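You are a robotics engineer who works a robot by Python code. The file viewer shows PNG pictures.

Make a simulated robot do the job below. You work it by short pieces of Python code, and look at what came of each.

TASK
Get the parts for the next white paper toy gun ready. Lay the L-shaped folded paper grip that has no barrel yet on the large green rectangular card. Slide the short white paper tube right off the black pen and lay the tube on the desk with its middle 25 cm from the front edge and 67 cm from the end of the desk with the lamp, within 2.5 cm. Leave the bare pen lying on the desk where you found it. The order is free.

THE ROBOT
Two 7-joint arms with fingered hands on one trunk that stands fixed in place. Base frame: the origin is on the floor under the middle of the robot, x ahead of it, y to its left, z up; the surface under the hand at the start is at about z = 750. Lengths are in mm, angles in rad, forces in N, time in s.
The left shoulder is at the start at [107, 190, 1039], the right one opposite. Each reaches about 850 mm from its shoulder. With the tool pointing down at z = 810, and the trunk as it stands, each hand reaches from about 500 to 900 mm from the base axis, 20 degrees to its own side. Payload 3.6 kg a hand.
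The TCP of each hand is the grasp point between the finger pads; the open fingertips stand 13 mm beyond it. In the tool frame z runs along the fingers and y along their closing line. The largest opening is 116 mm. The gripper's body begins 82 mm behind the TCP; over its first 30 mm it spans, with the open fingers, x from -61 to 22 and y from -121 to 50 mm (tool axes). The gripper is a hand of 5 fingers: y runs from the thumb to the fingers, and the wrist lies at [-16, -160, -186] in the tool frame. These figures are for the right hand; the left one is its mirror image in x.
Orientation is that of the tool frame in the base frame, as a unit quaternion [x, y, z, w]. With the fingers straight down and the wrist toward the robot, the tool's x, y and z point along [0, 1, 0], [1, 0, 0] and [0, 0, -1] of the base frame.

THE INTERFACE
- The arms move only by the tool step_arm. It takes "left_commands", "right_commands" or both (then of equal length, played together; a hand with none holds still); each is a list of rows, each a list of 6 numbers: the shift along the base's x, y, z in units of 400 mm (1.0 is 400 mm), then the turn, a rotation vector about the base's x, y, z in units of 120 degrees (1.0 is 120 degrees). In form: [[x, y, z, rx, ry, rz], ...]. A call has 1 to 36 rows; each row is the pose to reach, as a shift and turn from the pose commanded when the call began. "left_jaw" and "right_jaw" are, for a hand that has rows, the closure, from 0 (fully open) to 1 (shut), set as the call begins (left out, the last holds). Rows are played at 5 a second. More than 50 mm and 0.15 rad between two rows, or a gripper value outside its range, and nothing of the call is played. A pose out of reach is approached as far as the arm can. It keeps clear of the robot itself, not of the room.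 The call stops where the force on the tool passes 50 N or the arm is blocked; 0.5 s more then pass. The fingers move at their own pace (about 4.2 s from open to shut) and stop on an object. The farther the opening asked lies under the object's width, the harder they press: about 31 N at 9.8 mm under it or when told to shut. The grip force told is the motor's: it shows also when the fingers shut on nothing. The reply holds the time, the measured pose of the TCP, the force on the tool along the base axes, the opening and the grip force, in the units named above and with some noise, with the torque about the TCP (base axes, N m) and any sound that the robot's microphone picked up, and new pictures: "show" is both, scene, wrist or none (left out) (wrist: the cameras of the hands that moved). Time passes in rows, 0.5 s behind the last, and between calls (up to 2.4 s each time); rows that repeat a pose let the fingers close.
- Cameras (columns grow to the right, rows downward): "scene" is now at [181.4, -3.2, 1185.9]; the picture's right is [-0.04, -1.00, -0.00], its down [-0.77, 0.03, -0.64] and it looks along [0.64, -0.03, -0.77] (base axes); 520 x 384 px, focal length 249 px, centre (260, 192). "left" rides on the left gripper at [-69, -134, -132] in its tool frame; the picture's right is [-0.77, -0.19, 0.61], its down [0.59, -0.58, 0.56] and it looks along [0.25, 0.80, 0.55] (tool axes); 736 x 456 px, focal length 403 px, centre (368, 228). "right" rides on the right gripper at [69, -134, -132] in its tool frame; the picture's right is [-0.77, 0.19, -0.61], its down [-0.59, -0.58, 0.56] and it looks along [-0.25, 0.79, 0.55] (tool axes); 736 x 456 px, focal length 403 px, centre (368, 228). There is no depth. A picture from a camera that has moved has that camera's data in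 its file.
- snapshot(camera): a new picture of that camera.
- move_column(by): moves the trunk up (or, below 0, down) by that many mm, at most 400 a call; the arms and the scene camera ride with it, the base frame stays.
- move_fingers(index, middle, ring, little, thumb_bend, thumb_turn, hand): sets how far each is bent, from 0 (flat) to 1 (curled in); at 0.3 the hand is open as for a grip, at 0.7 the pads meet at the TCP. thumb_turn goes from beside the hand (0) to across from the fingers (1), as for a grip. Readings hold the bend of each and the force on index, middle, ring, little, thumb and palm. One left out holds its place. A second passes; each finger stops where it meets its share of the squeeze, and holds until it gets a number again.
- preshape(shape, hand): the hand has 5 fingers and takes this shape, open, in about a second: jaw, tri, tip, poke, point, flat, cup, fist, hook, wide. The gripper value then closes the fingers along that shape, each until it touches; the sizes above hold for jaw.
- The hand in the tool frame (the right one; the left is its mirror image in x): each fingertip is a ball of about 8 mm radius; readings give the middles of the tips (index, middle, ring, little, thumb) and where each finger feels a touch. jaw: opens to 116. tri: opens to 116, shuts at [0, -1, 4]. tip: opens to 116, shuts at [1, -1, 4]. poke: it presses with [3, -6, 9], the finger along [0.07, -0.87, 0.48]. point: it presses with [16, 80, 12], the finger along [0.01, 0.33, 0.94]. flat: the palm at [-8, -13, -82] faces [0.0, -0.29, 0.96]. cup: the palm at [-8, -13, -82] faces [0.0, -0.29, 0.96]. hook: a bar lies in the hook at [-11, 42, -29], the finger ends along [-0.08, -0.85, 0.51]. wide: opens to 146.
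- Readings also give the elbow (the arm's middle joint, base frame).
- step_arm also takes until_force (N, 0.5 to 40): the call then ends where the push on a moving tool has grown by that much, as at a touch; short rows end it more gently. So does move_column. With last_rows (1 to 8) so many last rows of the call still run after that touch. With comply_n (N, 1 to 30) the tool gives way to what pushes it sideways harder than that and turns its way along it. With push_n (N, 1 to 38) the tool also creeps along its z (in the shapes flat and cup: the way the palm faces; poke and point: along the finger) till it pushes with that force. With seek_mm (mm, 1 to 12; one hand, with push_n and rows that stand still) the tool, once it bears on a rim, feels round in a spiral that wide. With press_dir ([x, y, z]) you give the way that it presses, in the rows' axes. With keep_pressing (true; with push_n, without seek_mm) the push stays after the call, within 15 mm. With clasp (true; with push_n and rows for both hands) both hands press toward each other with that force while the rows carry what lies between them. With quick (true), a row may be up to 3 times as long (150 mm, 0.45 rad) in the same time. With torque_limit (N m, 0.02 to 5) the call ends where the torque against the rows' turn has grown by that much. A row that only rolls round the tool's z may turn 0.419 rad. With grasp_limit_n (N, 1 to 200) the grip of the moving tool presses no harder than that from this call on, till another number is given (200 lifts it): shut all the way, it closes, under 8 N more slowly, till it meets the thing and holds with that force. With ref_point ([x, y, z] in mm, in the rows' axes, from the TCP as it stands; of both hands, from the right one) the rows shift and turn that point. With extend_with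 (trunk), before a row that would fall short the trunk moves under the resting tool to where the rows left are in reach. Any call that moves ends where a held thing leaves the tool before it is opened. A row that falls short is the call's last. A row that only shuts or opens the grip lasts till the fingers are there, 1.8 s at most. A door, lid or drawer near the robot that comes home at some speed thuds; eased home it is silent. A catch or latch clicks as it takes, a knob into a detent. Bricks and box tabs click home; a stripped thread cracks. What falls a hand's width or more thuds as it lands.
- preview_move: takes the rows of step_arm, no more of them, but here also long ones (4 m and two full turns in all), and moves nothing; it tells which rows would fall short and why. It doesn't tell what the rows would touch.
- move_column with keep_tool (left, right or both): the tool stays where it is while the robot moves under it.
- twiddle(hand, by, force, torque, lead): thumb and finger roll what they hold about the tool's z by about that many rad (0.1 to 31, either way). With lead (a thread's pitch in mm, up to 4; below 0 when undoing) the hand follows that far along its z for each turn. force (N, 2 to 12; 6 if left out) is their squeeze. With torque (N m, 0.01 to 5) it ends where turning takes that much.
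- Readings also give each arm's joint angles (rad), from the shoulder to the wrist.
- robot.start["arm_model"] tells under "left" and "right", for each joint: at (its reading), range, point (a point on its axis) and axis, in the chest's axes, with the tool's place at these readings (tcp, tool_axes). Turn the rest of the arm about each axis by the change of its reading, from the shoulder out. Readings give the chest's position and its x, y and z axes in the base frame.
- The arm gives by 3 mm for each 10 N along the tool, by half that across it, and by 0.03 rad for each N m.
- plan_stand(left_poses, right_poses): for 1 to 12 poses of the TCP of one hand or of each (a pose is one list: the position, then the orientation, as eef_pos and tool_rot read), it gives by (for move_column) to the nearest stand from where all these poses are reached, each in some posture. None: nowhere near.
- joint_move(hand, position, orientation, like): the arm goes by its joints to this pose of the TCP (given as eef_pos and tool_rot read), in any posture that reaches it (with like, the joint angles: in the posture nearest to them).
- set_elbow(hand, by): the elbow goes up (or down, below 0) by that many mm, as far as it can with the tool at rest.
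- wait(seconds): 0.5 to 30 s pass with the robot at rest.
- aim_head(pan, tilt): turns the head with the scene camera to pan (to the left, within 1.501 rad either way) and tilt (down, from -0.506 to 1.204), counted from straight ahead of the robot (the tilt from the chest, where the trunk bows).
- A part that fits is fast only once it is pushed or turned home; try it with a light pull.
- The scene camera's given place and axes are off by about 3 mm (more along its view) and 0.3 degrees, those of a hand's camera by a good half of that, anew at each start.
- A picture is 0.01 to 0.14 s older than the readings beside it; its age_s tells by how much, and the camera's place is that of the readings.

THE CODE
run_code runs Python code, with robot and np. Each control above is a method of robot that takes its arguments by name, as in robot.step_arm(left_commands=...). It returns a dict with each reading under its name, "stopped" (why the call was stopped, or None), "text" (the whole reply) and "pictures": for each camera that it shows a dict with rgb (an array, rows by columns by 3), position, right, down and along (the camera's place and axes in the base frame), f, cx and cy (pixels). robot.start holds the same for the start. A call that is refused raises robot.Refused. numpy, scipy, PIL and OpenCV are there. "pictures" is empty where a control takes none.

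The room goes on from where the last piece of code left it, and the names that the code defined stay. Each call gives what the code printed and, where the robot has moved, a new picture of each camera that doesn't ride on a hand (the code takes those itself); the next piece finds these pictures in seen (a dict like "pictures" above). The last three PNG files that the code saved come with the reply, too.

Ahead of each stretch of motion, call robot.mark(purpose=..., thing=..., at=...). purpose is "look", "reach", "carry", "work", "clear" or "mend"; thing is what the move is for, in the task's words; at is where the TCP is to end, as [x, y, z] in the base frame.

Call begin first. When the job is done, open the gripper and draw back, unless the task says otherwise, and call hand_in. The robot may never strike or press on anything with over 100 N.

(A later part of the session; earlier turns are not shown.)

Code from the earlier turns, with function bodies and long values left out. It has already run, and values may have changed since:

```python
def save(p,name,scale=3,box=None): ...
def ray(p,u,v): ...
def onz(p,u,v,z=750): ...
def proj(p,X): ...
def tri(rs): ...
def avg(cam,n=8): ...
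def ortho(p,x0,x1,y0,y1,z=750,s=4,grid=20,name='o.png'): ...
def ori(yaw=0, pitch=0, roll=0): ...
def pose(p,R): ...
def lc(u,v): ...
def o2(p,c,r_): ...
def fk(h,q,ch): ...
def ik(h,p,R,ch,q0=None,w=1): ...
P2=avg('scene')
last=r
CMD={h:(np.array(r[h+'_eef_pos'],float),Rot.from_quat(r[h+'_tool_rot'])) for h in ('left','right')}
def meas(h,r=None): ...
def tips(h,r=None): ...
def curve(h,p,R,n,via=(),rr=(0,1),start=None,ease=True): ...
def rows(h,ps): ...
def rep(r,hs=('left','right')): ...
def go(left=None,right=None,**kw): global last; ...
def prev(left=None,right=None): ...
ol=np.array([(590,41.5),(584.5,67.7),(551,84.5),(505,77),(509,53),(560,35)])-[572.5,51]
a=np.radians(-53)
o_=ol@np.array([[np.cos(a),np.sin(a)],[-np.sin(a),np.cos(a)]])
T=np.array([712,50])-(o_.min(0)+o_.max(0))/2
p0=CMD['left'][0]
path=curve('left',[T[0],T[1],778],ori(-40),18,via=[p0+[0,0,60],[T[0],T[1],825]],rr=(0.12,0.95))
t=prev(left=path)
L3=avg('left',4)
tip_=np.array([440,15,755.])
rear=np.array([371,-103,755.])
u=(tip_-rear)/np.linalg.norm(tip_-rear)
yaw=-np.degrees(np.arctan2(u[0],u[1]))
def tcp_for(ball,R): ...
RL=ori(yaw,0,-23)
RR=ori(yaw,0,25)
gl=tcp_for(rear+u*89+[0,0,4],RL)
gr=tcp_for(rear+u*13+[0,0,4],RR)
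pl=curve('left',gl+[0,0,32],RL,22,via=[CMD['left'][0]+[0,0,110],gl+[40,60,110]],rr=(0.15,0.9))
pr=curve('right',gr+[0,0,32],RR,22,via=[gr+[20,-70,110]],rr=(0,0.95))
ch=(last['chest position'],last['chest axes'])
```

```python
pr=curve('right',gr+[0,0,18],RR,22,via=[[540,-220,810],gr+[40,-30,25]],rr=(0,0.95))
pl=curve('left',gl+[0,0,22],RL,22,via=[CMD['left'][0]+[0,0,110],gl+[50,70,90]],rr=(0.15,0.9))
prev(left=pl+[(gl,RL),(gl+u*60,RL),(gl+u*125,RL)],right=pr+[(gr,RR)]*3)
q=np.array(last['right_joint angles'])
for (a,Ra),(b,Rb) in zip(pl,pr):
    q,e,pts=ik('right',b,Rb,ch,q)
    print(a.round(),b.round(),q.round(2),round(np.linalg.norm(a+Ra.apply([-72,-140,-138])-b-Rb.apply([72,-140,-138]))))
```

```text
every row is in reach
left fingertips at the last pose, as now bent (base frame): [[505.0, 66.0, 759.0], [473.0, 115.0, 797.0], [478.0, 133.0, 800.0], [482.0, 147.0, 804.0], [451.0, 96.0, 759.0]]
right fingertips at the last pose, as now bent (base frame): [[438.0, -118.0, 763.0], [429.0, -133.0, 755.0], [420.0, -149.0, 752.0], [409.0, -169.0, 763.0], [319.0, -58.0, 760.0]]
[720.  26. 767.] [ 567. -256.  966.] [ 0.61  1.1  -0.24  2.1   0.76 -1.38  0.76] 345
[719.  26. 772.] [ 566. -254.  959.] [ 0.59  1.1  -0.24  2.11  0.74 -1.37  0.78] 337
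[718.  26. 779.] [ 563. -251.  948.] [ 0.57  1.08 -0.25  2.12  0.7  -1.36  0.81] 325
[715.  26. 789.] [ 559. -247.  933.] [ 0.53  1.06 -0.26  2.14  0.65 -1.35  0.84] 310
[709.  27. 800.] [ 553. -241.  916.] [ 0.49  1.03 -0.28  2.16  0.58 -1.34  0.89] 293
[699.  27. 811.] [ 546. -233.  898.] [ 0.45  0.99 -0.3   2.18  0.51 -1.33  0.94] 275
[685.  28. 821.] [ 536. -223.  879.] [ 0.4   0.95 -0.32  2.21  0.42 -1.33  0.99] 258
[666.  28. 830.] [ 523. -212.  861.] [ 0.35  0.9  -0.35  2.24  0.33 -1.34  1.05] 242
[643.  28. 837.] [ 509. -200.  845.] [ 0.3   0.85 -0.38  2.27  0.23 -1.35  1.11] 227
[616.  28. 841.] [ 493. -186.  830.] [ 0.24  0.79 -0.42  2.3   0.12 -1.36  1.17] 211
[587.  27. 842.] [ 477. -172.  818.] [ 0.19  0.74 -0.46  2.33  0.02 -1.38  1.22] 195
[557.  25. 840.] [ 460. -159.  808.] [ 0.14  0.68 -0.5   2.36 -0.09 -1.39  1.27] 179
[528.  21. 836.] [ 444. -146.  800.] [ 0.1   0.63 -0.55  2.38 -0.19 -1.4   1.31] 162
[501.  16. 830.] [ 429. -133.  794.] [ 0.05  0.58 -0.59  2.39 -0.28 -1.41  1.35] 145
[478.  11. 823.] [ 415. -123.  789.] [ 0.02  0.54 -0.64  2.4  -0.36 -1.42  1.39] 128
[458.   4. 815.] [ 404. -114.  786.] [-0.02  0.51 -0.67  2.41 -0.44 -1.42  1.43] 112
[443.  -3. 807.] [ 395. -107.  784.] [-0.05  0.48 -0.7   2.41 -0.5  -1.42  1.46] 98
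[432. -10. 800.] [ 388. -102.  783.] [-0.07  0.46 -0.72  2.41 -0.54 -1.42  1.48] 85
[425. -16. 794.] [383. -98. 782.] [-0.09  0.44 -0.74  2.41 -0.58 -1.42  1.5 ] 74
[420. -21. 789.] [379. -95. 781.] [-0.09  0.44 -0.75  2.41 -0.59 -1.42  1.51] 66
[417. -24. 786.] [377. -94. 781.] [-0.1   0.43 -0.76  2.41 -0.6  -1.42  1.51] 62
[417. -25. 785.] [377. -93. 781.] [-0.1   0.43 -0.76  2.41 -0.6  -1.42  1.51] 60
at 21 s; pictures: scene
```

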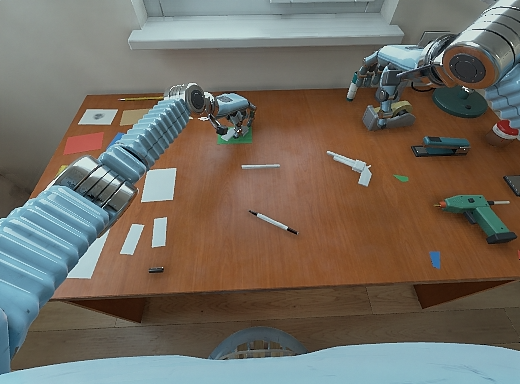

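```python
robot.mark(purpose='reach',thing='black pen and short white paper tube',at=[float(x) for x in gr])
last=robot.preshape(shape='tip',hand='right')
r=go(left=pl,right=pr,right_jaw=0.72)
L4=avg('left');R4=avg('right');save(L4,'l.png',2);save(R4,'r.png',2);P4=avg('scene');save(P4,'s.png',5,(130,130,420,384))
```

```text
t 27.2 stopped None ["left joints allow a turn about the tool's z of: [2.269, -0.873]", "right joints allow a turn about the tool's z of: [0.524, -6.283]"]
left [414.8, -24.9, 785.5] cmd [416.7 -24.8 784.7] roterr [-0.003 -0.001  0.002] F [0.0, 0.4, 0.1] T [-0.01, -0.02, -0.03] open 43.2 grip 0.0 [0.1, 0.1, 0.0, 0.0, 0.0, 0.0]
   tips [0.0, 30.2, 3.5] [-1.3, -29.7, 4.9] [[440.2, -41.3, 782.4], [387.6, -12.7, 781.4]] q [0.239, 0.531, -0.564, 2.154, 0.555, -0.993, 0.499] elbow [125.8, 333.0, 878.1]
   left joints allow a turn about the tool's z of [2.269, -0.873]
right [375.6, -92.9, 780.3] cmd [376.7 -93.2 780.6] roterr [-0.004  0.001  0.005] F [1.1, 0.8, -0.2] T [0.02, 0.0, -0.01] open 32.0 grip 0.1 [0.0, 0.0, 0.0, 0.1, 0.0, 0.0]
   tips [0.4, 24.3, 4.8] [0.5, -25.7, 4.3] [[397.8, -103.0, 776.1], [354.5, -78.1, 776.6]] q [-0.098, 0.429, -0.764, 2.414, -0.606, -1.424, 1.501] elbow [10.2, -302.5, 862.7]
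   right joints allow a turn about the tool's z of [0.524, -6.283]
at 27 s; pictures: scene, l.png, r.png, s.png
```

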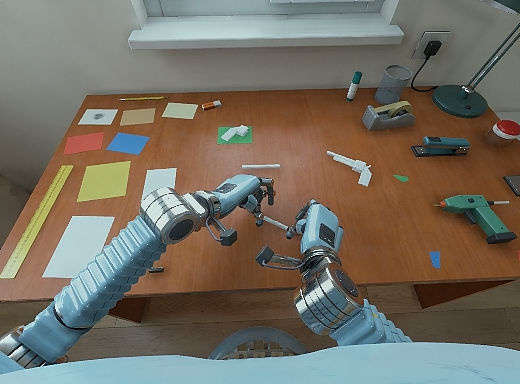

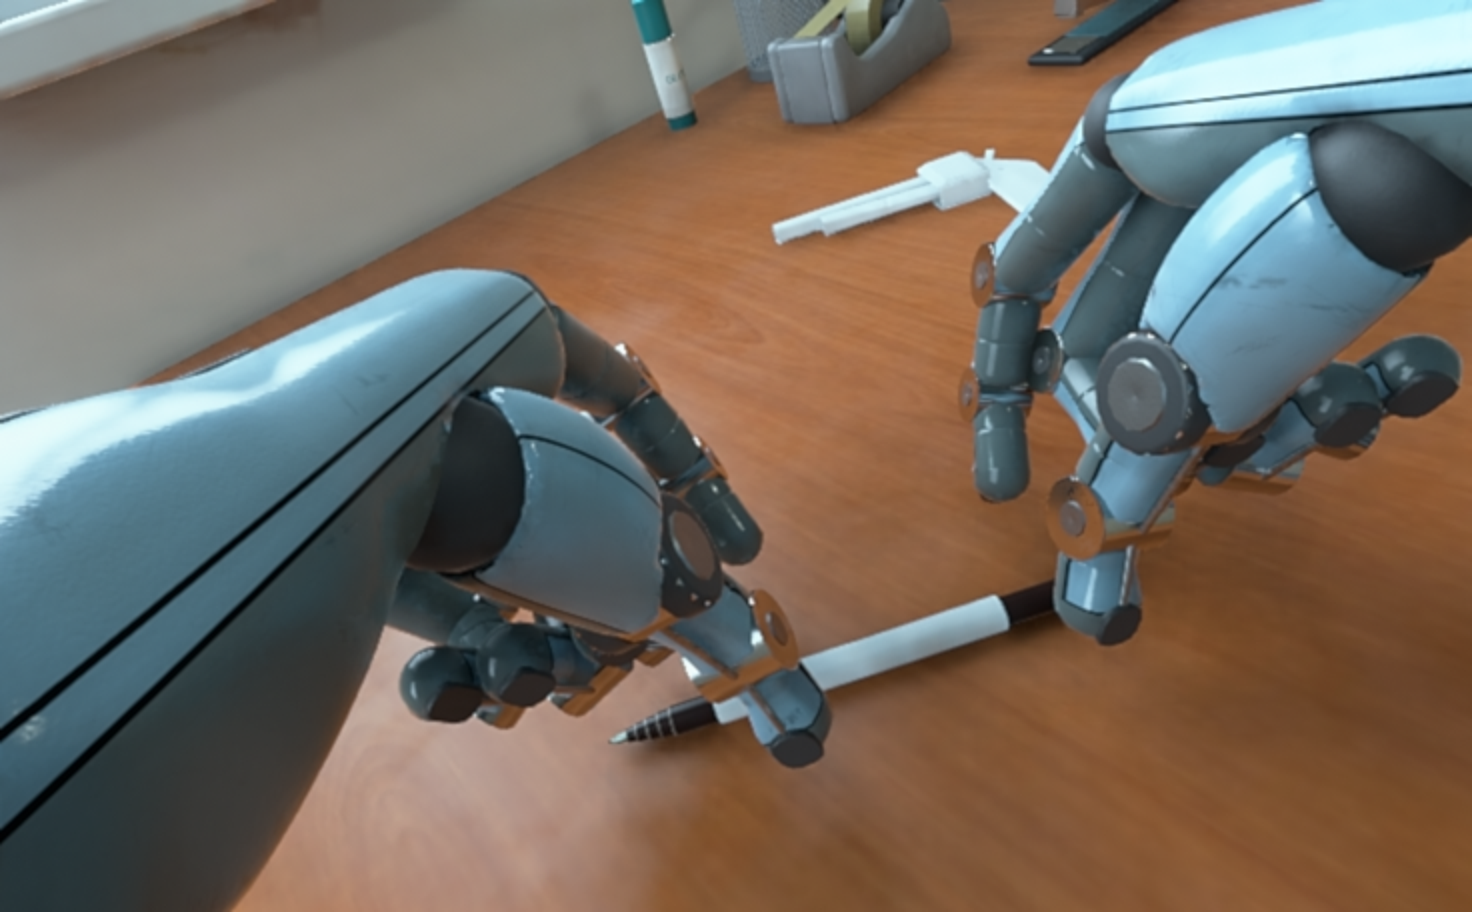

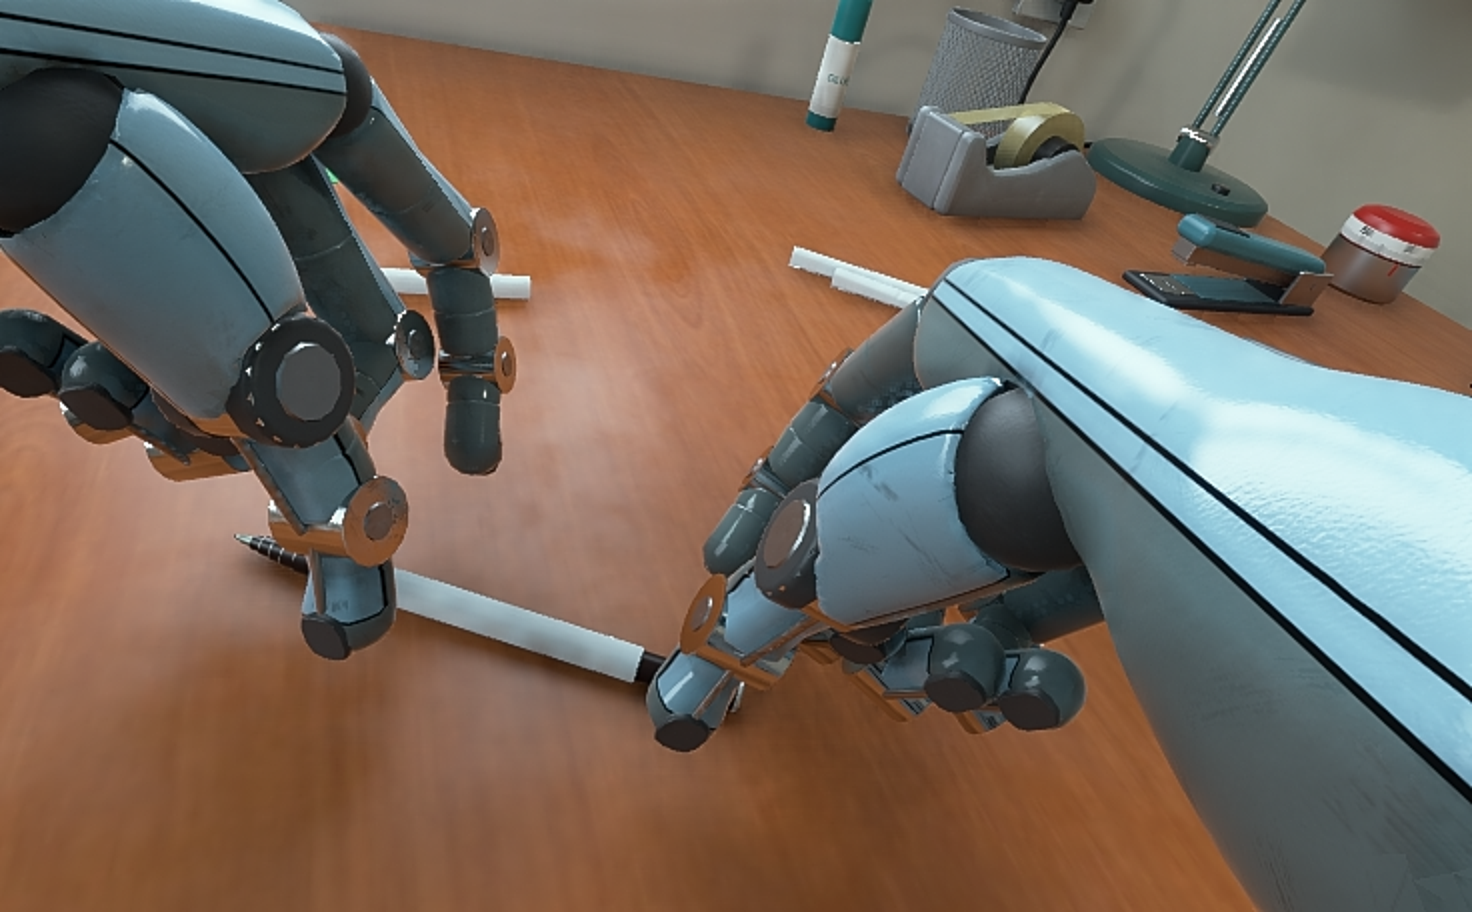

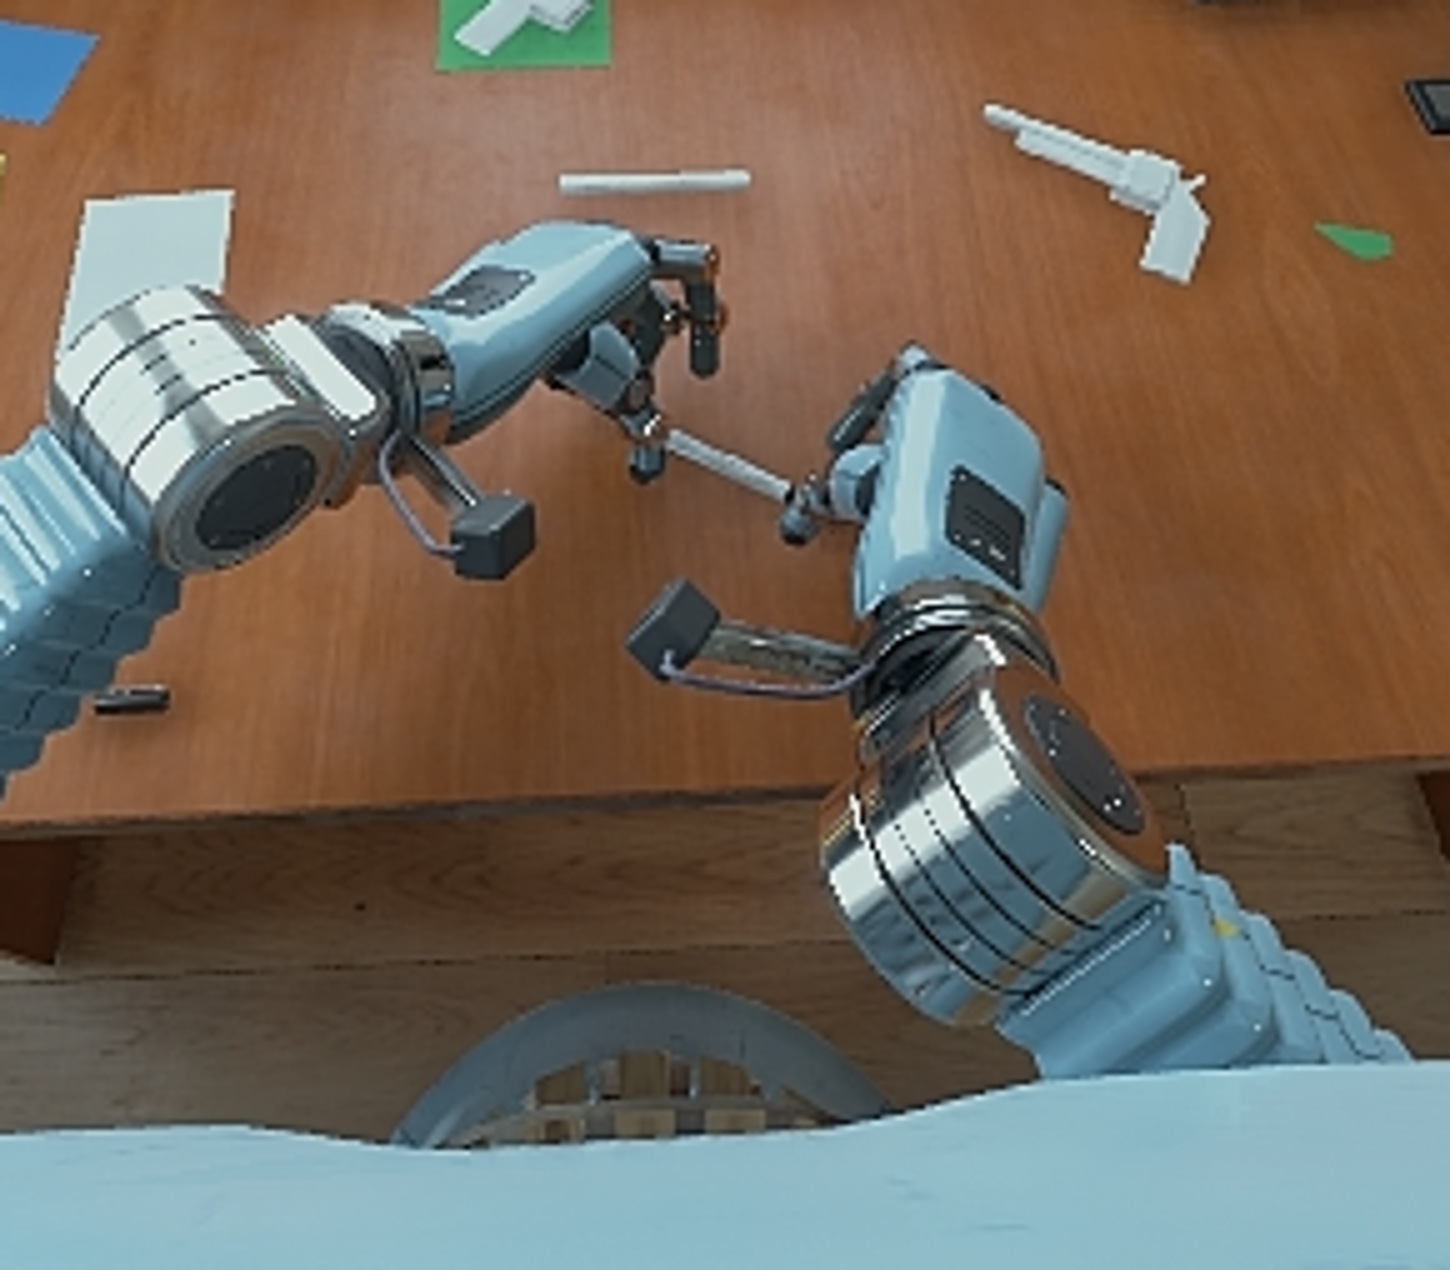

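```python
nrm=np.array([u[1],-u[0],0])
def pc(X): X=np.array(X)-rear; return np.array([X@u,X@nrm,X[2]+755]).round(1)
print('tip',pc(onz(L4,609/2,742/2,755)),pc(onz(R4,234/2,537/2,755)),pc(tri([ray(L4,609/2,742/2),ray(R4,234/2,537/2)])[0]))
print('tube rear L',pc(onz(L4,996/2,595/2,755)),pc(onz(L4,1008/2,631/2,755)))
print('tube rear R',pc(onz(R4,645/2,647/2,755)),pc(onz(R4,634/2,683/2,755)))
print('tube front L',pc(onz(L4,722/2,725/2,755)),'rear',pc(onz(R4,742/2,697/2,755)))
print([pc(x) for x in tips('left')[[0,4]]],[pc(x) for x in tips('right')[[0,4]]])
print(proj(L4,tips('right')[[0,4]])*2,proj(R4,tips('left')[[0,4]])*2,proj(R4,tips('right')[[0,4]])*2)
print('desk end',onz(R4,1290/2,228/2),onz(R4,1460/2,324/2))
for uv in [(490,108),(518,161)]: print(onz(P4,*uv))
ortho(P4,200,1000,-950,-300,s=1.5,grid=50,name='o1.png')
```

```text
tip [137.6  -2.9 755. ] [140.4  -2.4 755. ] [135.3  -8.  762.2]
tube rear L [ 27.1   2.5 755. ] [ 29.4  -9.4 755. ]
tube rear R [ 28.7   3.9 755. ] [ 28.2  -8.  755. ]
tube front L [107.1  -9.  755. ] rear [  0.4  -2.  755. ]
[array([ 88.2,  28.6, 782.4]), array([ 86.3, -31.3, 781.4])] [array([ 13.5,  23.2, 776.1]), array([ 13.2, -26.8, 776.6])]
[[1004.781  475.483]
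 [1106.922  606.405]] [[478.912 449.86 ]
 [363.283 614.702]] [[731.187 561.501]
 [689.535 713.785]]
desk end [ 782.943 -835.339  750.   ] [ 606.801 -836.625  750.   ]
[ 808.778 -817.648  750.   ]
[ 572.701 -765.963  750.   ]
at 27 s; pictures: o1.png
```

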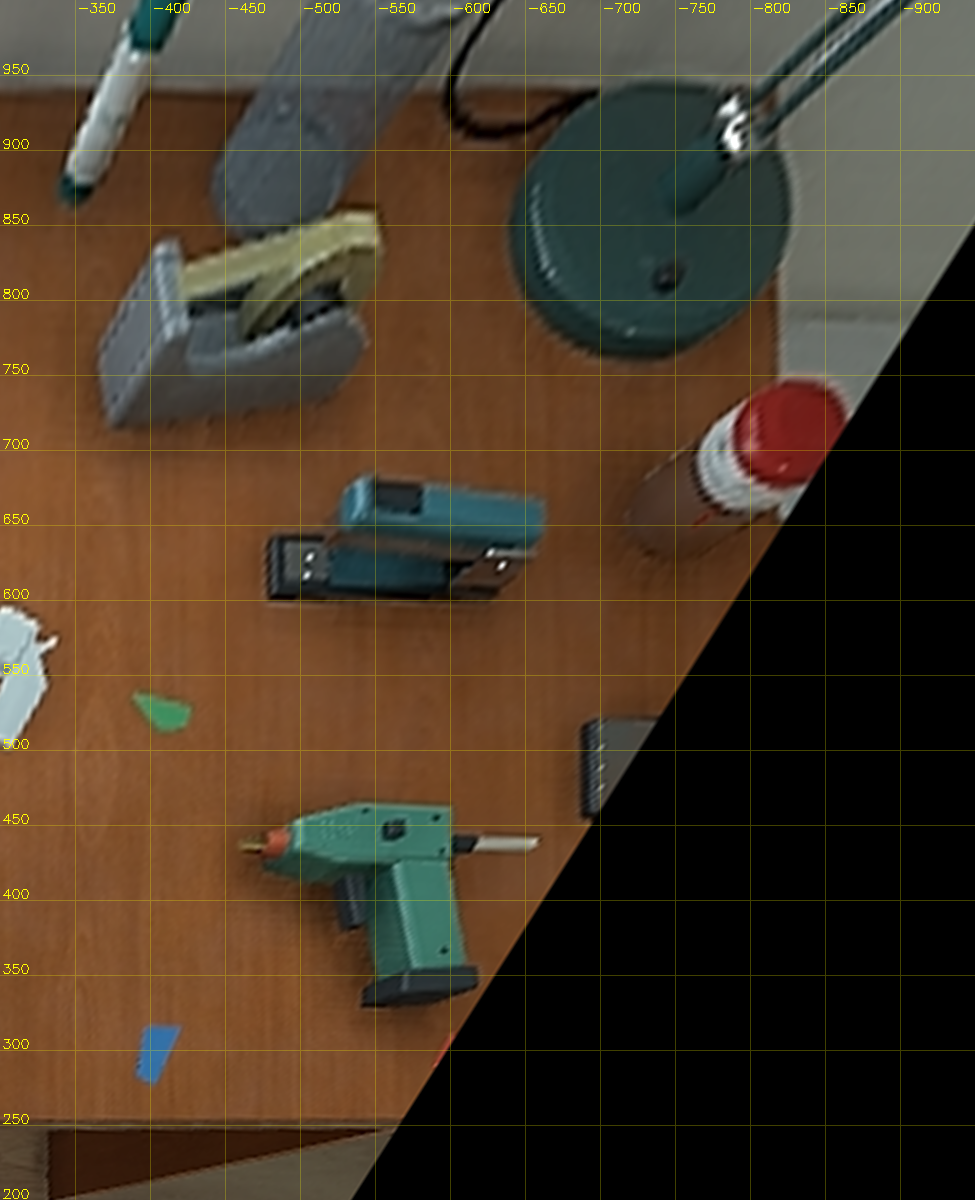

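```python
gl2=gl-nrm*1.2-u*1;gr2=gr-nrm*0.7
r=go(left=curve('left',[gl2[0],gl2[1],760.5],None,7),right=curve('right',[gr2[0],gr2[1],761],None,7),left_jaw=0.76,right_jaw=0.78,until_force=3)
print([pc(x) for x in tips('left')[[0,4]]],[pc(x) for x in tips('right')[[0,4]]])
def both(sc=3):
    global Lc,Rc
    Lc=avg('left',4);Rc=avg('right',4);save(Lc,'l.png',sc,(250,180,736,456));save(Rc,'r.png',sc,(0,180,486,456))
both()
```

```text
t 29.3 stopped stopped in row 7 (left hand): the force on the tool changed by as much as was asked; the commanded pose now lies on the row's line, as far along as the tool got ["left joints allow a turn about the tool's z of: [0.349, -0.873]", "right joints allow a turn about the tool's z of: [0.349, -6.283]", "stopped in row 7 (left hand): the force on the tool changed by as much as was asked; the commanded pose now lies on the row's line, as far along as the tool got"]
left [415.0, -25.4, 762.8] cmd [415.  -25.4 762.8] roterr [0. 0. 0.] F [0.4, 0.5, 1.3] T [-0.01, -0.06, 0.0] open 26.3 grip 0.2 [1.4, 0.0, 0.0, 0.0, 0.0, 0.0]
   tips [0.2, 22.1, 5.6] [-0.3, -23.2, 4.8] [[433.1, -38.3, 757.7], [393.9, -15.6, 758.4]] q [0.215, 0.524, -0.585, 2.105, 0.541, -0.93, 0.471] elbow [118.1, 328.6, 876.9]
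   left_touch [[5.3, 20.2, 12.7], None, None, None, None]
   left joints allow a turn about the tool's z of [0.349, -0.873]
right [375.6, -93.7, 763.9] cmd [375.6 -93.7 763.9] roterr [0. 0. 0.] F [0.2, -0.2, 0.6] T [-0.03, -0.01, -0.01] open 26.9 grip 0.1 [1.4, 0.0, 0.1, 0.1, 0.1, 0.0]
   tips [0.2, 20.3, 4.3] [1.0, -21.9, 3.2] [[394.2, -102.1, 760.2], [357.8, -80.8, 761.3]] q [-0.11, 0.442, -0.775, 2.361, -0.623, -1.374, 1.548] elbow [5.1, -306.5, 866.9]
   right_touch [[-4.7, 17.6, 12.8], None, None, None, None]
   right joints allow a turn about the tool's z of [0.349, -6.283]
[array([ 87.2,  20.9, 757.7]), array([ 87. , -24.4, 758.4])] [array([ 12.4,  19.6, 760.2]), array([ 12.5, -22.6, 761.3])]
at 29 s; pictures: scene, l.png, r.png
```

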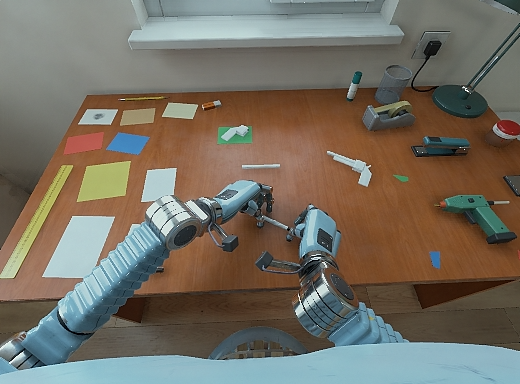

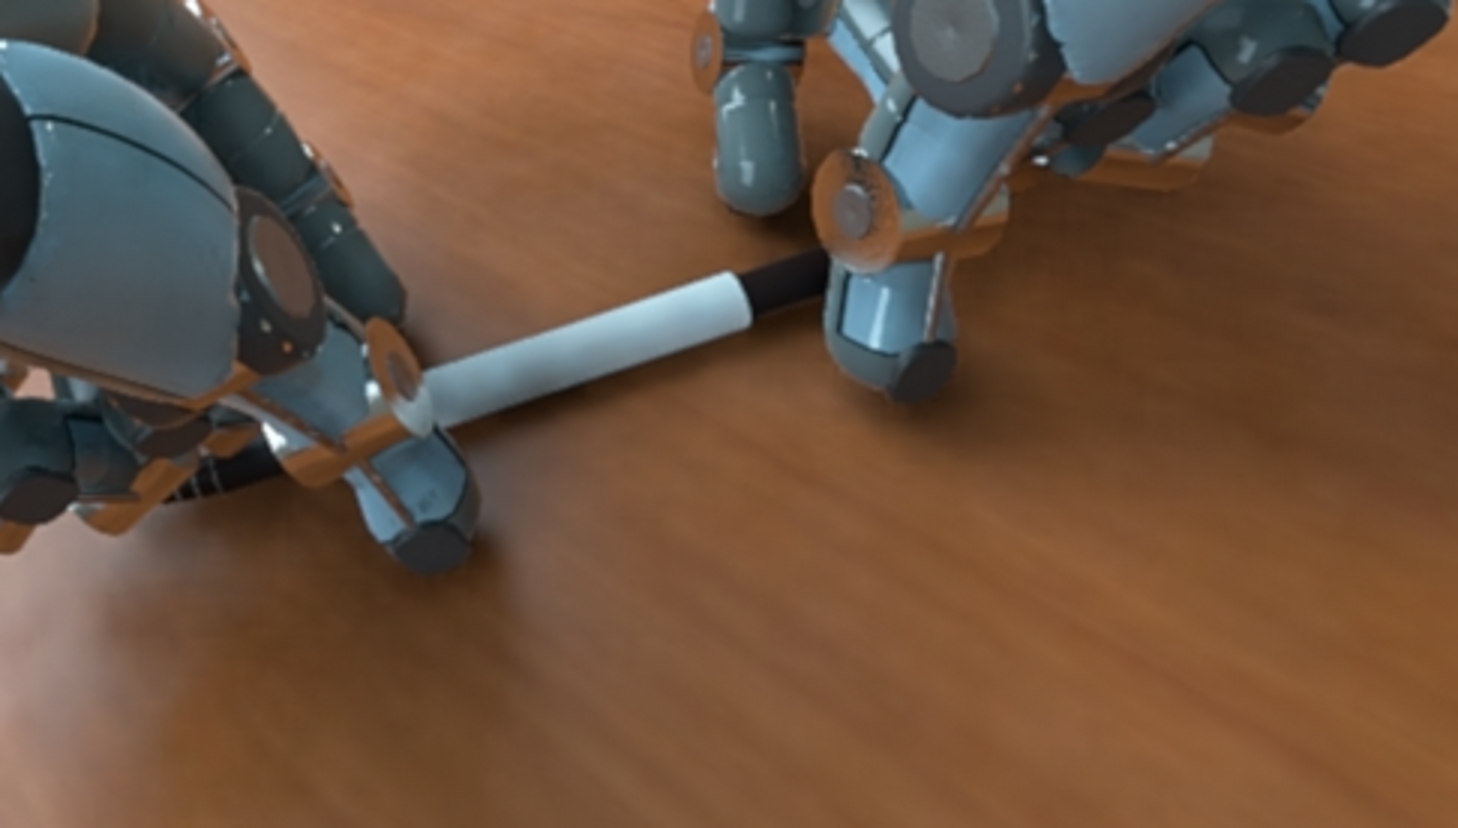

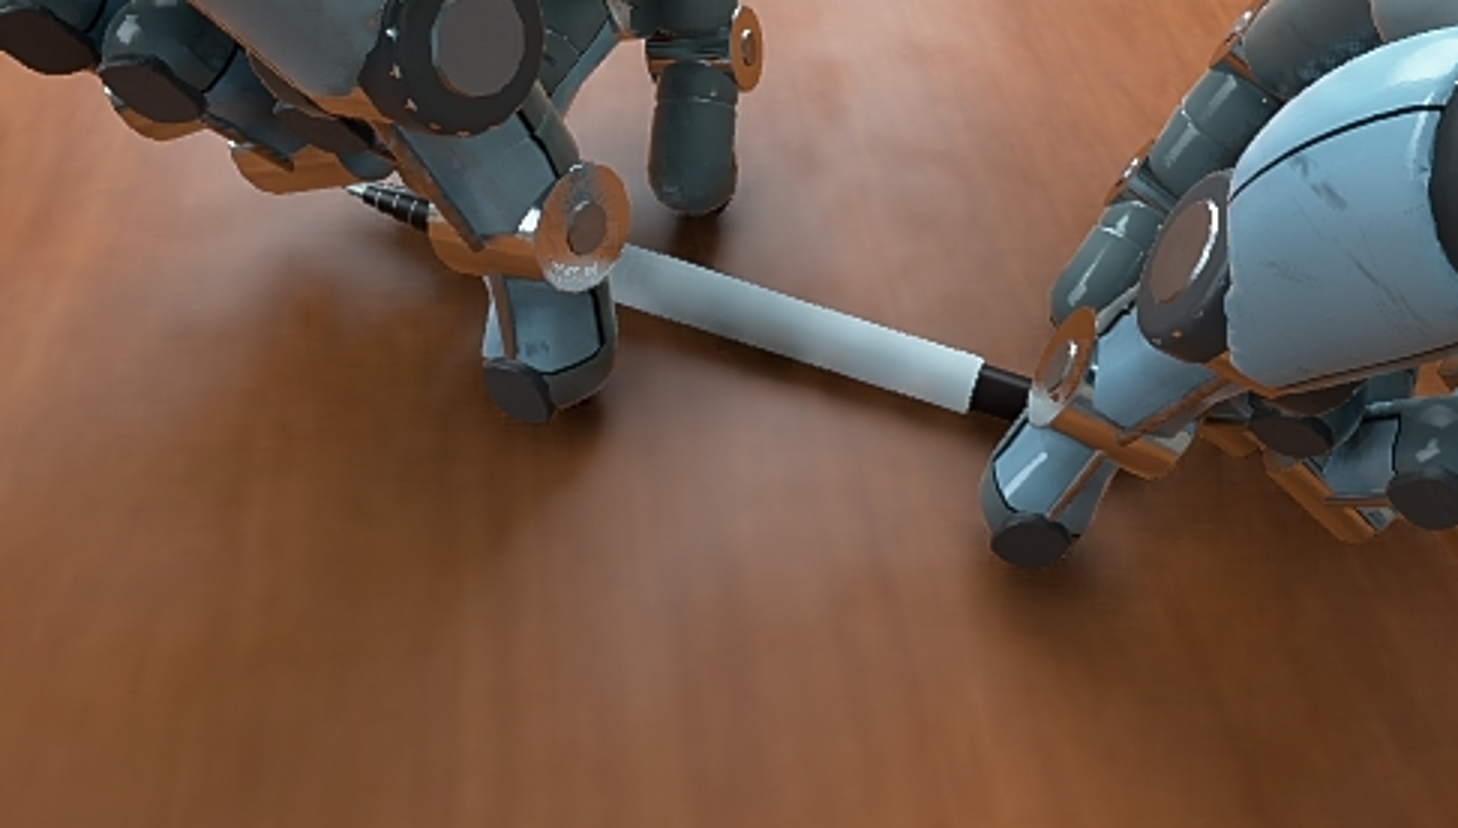

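```python
RL2=ori(yaw,-2,-23);RR2=ori(yaw,-2,25)
r=go(left=curve('left',CMD['left'][0]+[0,0,-0.2],RL2,1)*2,right=curve('right',CMD['right'][0]+[0,0,-0.3]+u*0.7,RR2,1)*2,left_jaw=1,right_jaw=1,grasp_limit_n=5)
print([pc(x) for x in tips('left')[[0,4]]],[pc(x) for x in tips('right')[[0,4]]])
both()
```

```text
t 30.2 stopped None ["left joints allow a turn about the tool's z of: [0.349, -0.873]", "right joints allow a turn about the tool's z of: [0.349, -6.283]"]
left [414.8, -25.1, 762.4] cmd [415.  -25.4 762.6] roterr [0.006 0.003 0.002] F [0.6, 0.1, 0.7] T [-0.01, 0.0, 0.0] open 19.2 grip 0.2 [0.7, 0.0, 0.0, 0.0, 0.0, 0.0]
   tips [-0.1, 16.7, 5.4] [-2.6, -15.8, 3.8] [[428.3, -35.5, 758.0], [399.3, -20.5, 759.4]] q [0.195, 0.527, -0.585, 2.107, 0.531, -0.894, 0.457] elbow [111.3, 330.6, 877.2]
   left_touch [[5.1, 12.9, 13.2], None, None, None, None]
   left joints allow a turn about the tool's z of [0.349, -0.873]
right [374.7, -92.6, 764.0] cmd [376.  -93.1 763.6] roterr [ 0.001  0.004 -0.004] F [0.2, 0.6, 0.2] T [-0.05, 0.0, -0.04] open 11.0 grip 0.0 [0.1, 0.0, 0.0, 0.0, 0.0, 0.0]
   tips [-0.1, 13.5, 4.7] [1.6, -12.9, 2.7] [[387.4, -97.9, 760.1], [365.0, -83.8, 761.8]] q [-0.122, 0.433, -0.792, 2.349, -0.677, -1.356, 1.567] elbow [0.2, -305.9, 862.7]
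   right joints allow a turn about the tool's z of [0.349, -6.283]
[array([ 87.2,  15.3, 758. ]), array([ 85.5, -17.2, 759.4])] [array([ 12.7,  11.6, 760.1]), array([ 13.5, -14.9, 761.8])]
at 31 s; pictures: scene, l.png, r.png
```

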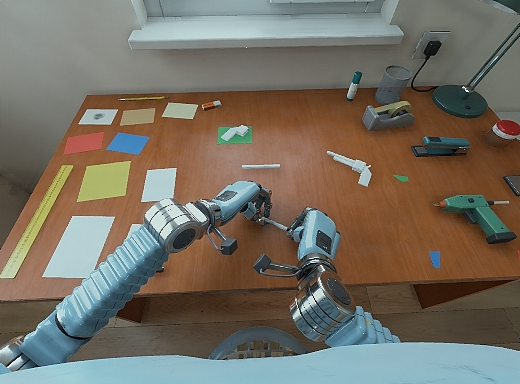

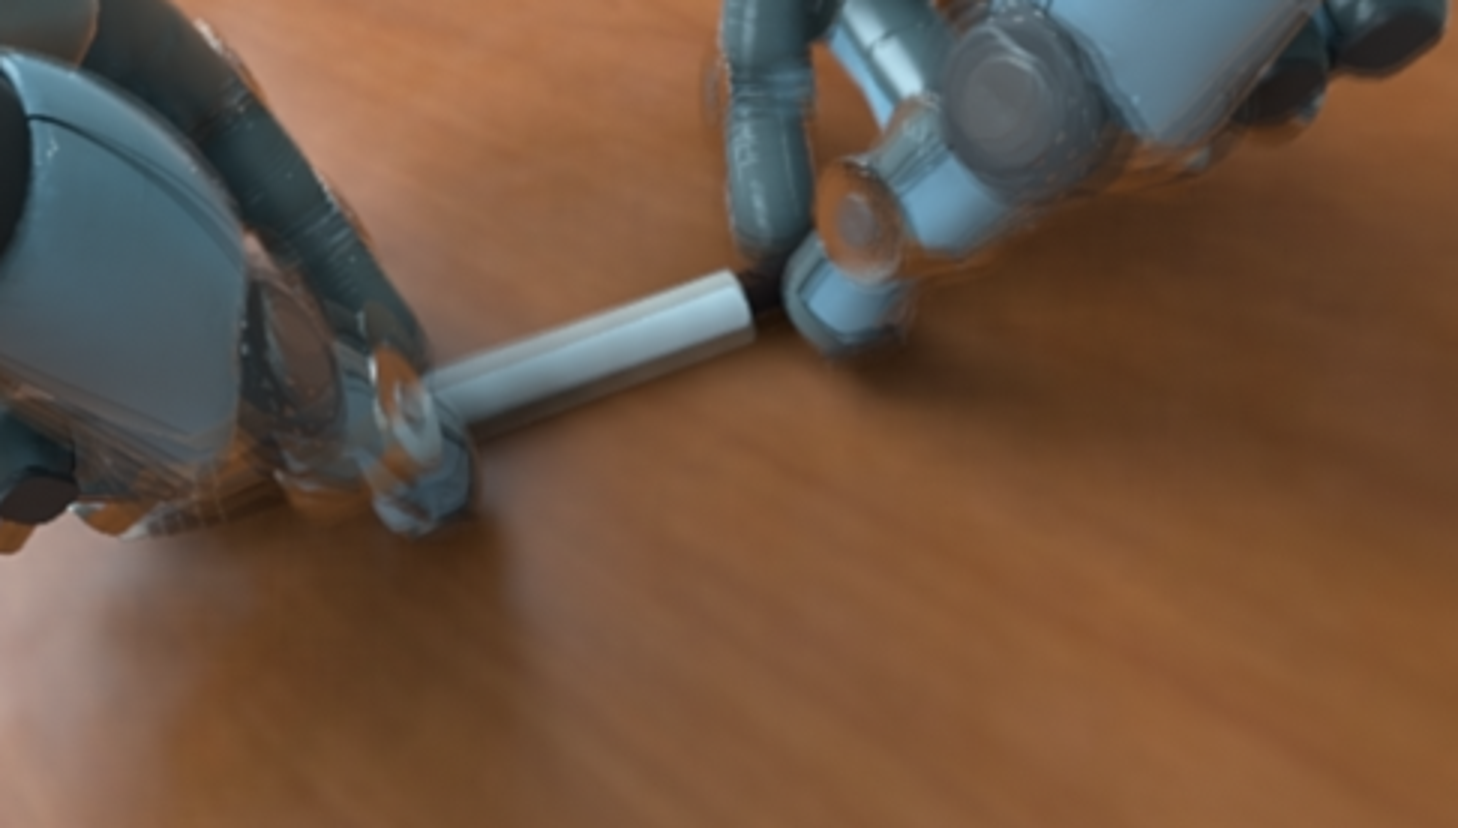

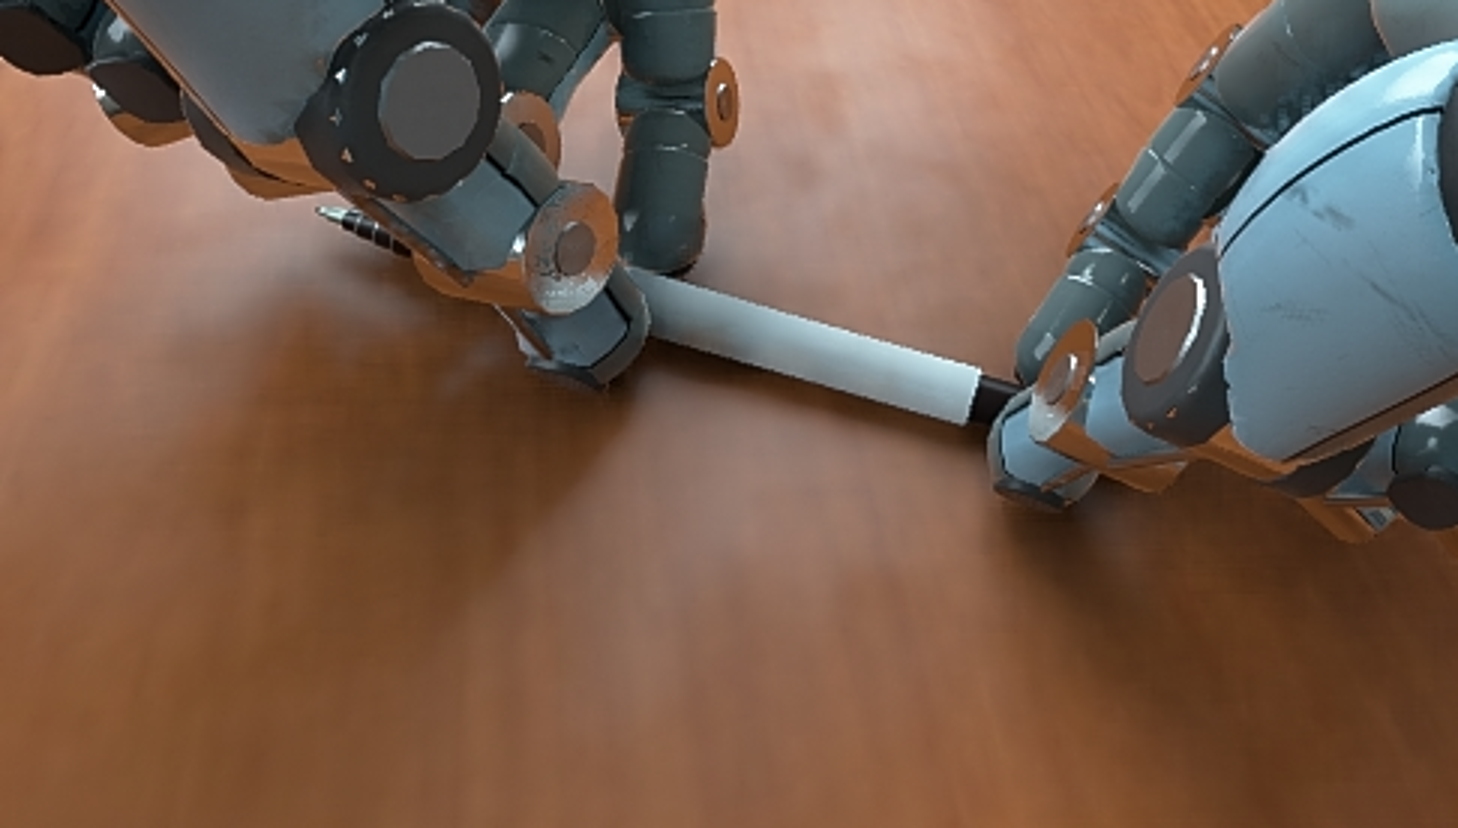

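```python
last=robot.wait(seconds=0.5);rep(last)
def touch(h):
    p,R=meas(h);return [None if t is None else pc(p+R.apply(t)) for t in last.get(h+'_touch',[])]
def st():
    for h in ('left','right'): print(h,[pc(x) for x in tips(h)[[0,4]]],'touch',touch(h))
st();both()
```

```text
t 31.7 stopped None ['heard: pop']
left [414.7, -25.1, 763.1] cmd [415.  -25.4 762.6] roterr [0.004 0.006 0.002] F [-1.0, 0.5, 1.9] T [-0.01, 0.03, -0.04] open 4.0 grip 4.6 [2.5, 0.0, 0.0, 0.0, 3.0, 0.1]
   tips [-2.8, 6.2, 4.3] [-1.2, -12.7, 3.4] [[418.0, -31.9, 760.4], [402.6, -20.8, 760.1]] q [0.197, 0.527, -0.585, 2.108, 0.531, -0.895, 0.459] elbow [111.3, 330.6, 877.2]
   left_mean force [-0.63, 0.25, 2.05]
   left_touch [[-0.5, 1.6, 8.0], None, None, None, [-0.8, -7.6, 6.8]]
right [375.0, -92.8, 764.0] cmd [376.  -93.1 763.6] roterr [ 0.002  0.004 -0.006] F [0.6, -0.6, 0.5] T [-0.04, -0.01, -0.02] open 3.4 grip 5.0 [2.8, 0.1, 0.1, 0.0, 2.0, 0.0]
   tips [2.2, 3.9, 4.1] [1.8, -11.8, 3.2] [[380.3, -91.6, 761.3], [366.4, -84.3, 761.5]] q [-0.12, 0.435, -0.791, 2.349, -0.675, -1.356, 1.567] elbow [0.2, -305.9, 862.7]
   right_mean force [0.23, 0.24, 1.09]
   right_touch [[1.3, -0.1, 7.2], None, None, None, [-0.1, -5.6, 7.3]]
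left [array([ 85.1,   4.7, 760.4]), array([ 86.9, -14.2, 760.1])] touch [array([ 85.7,   0.2, 756. ]), None, None, None, array([ 85.9,  -9. , 756.9])]
right [array([ 14.5,   2.3, 761.3]), array([ 13.9, -13.4, 761.5])] touch [array([ 15. ,  -1.6, 758. ]), None, None, None, array([ 13.8,  -7.1, 757.2])]
at 32 s; pictures: scene, l.png, r.png
```

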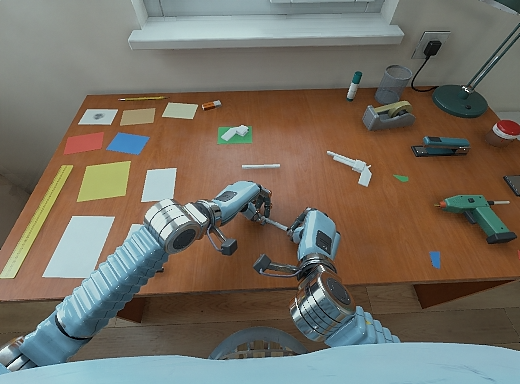

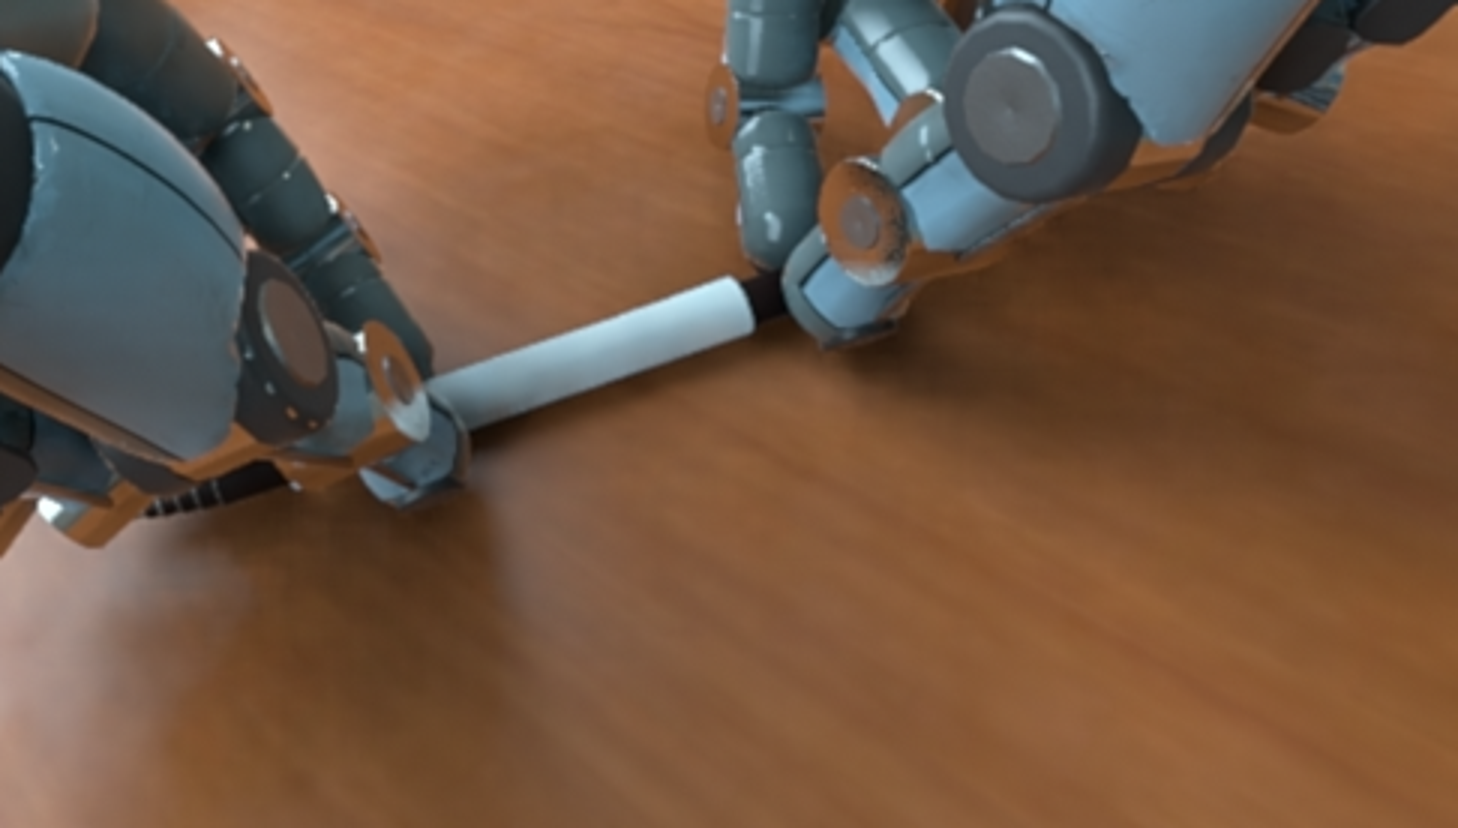

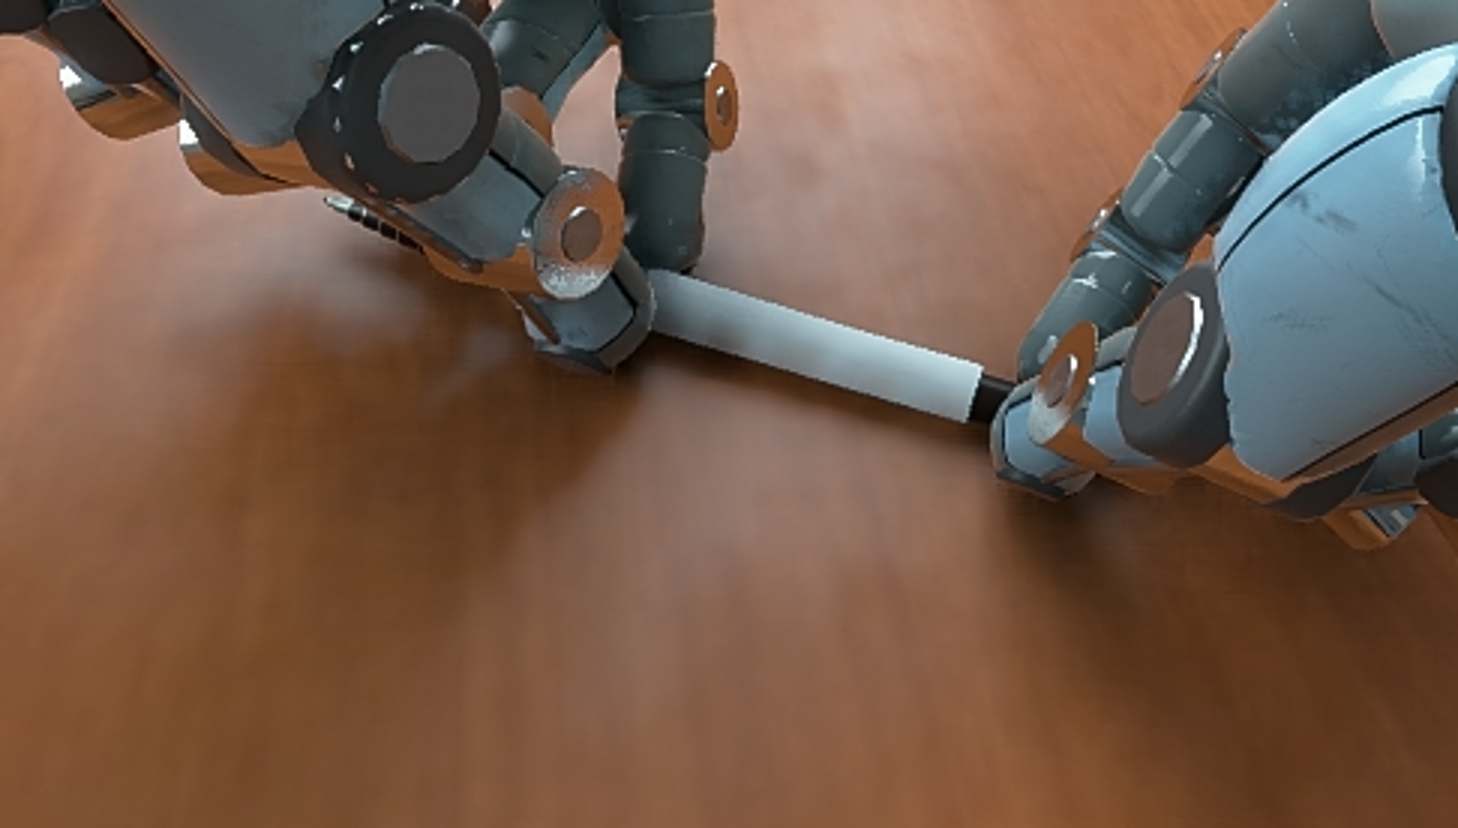

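```python
pL0=CMD['left'][0].copy()
robot.mark(purpose='work',thing='short white paper tube',at=[float(x) for x in pL0+u*125])
r=go(left=curve('left',pL0+u*25+[0,0,1.2],None,8,via=[pL0+[0,0,1.2]]),right=curve('right',CMD['right'][0]+[0,0,-0.7],None,1)*8,until_force=8)
st();both()
```

```text
t 33.8 stopped None ["left joints allow a turn about the tool's z of: [0.349, -1.047]", "right joints allow a turn about the tool's z of: [0.349, -6.283]"]
left [426.4, -4.4, 765.1] cmd [427.6  -3.8 763.8] roterr [0.002 0.006 0.003] F [0.1, -0.6, 3.7] T [-0.01, -0.02, 0.0] open 9.3 grip 5.3 [2.5, 0.1, 0.0, 0.0, 2.4, 0.0]
   tips [-2.1, 5.2, 4.3] [-2.6, -10.8, 4.6] [[429.2, -10.2, 762.1], [415.0, -2.7, 761.6]] q [0.213, 0.588, -0.553, 2.087, 0.621, -0.859, 0.429] elbow [118.5, 348.2, 887.3]
   left_touch [[-0.6, 1.4, 9.5], None, None, None, [-1.3, -7.3, 8.9]]
   left joints allow a turn about the tool's z of [0.349, -1.047]
right [375.1, -92.4, 763.8] cmd [376.  -93.1 762.9] roterr [ 0.004  0.003 -0.005] F [1.0, 1.4, 2.9] T [-0.02, 0.02, -0.05] open 3.4 grip 5.1 [3.1, 0.0, 0.1, 0.1, 3.0, 0.0]
   tips [2.2, 3.9, 4.1] [1.8, -11.8, 3.2] [[380.4, -91.2, 761.1], [366.5, -83.9, 761.3]] q [-0.12, 0.433, -0.791, 2.347, -0.675, -1.354, 1.569] elbow [0.2, -305.9, 862.7]
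   right_touch [[0.8, -1.2, 7.9], None, None, None, [-0.3, -7.1, 6.8]]
   right joints allow a turn about the tool's z of [0.349, -6.283]
left [array([109.5,   3.4, 762.1]), array([108.9, -12.6, 761.6])] touch [array([108.8,  -0.3, 756.6]), None, None, None, array([108.4,  -9. , 757.2])]
right [array([ 14.9,   2.2, 761.1]), array([ 14.3, -13.5, 761.3])] touch [array([ 15.3,  -2.8, 757. ]), None, None, None, array([ 13.9,  -8.7, 757.3])]
at 34 s; pictures: scene, l.png, r.png
```

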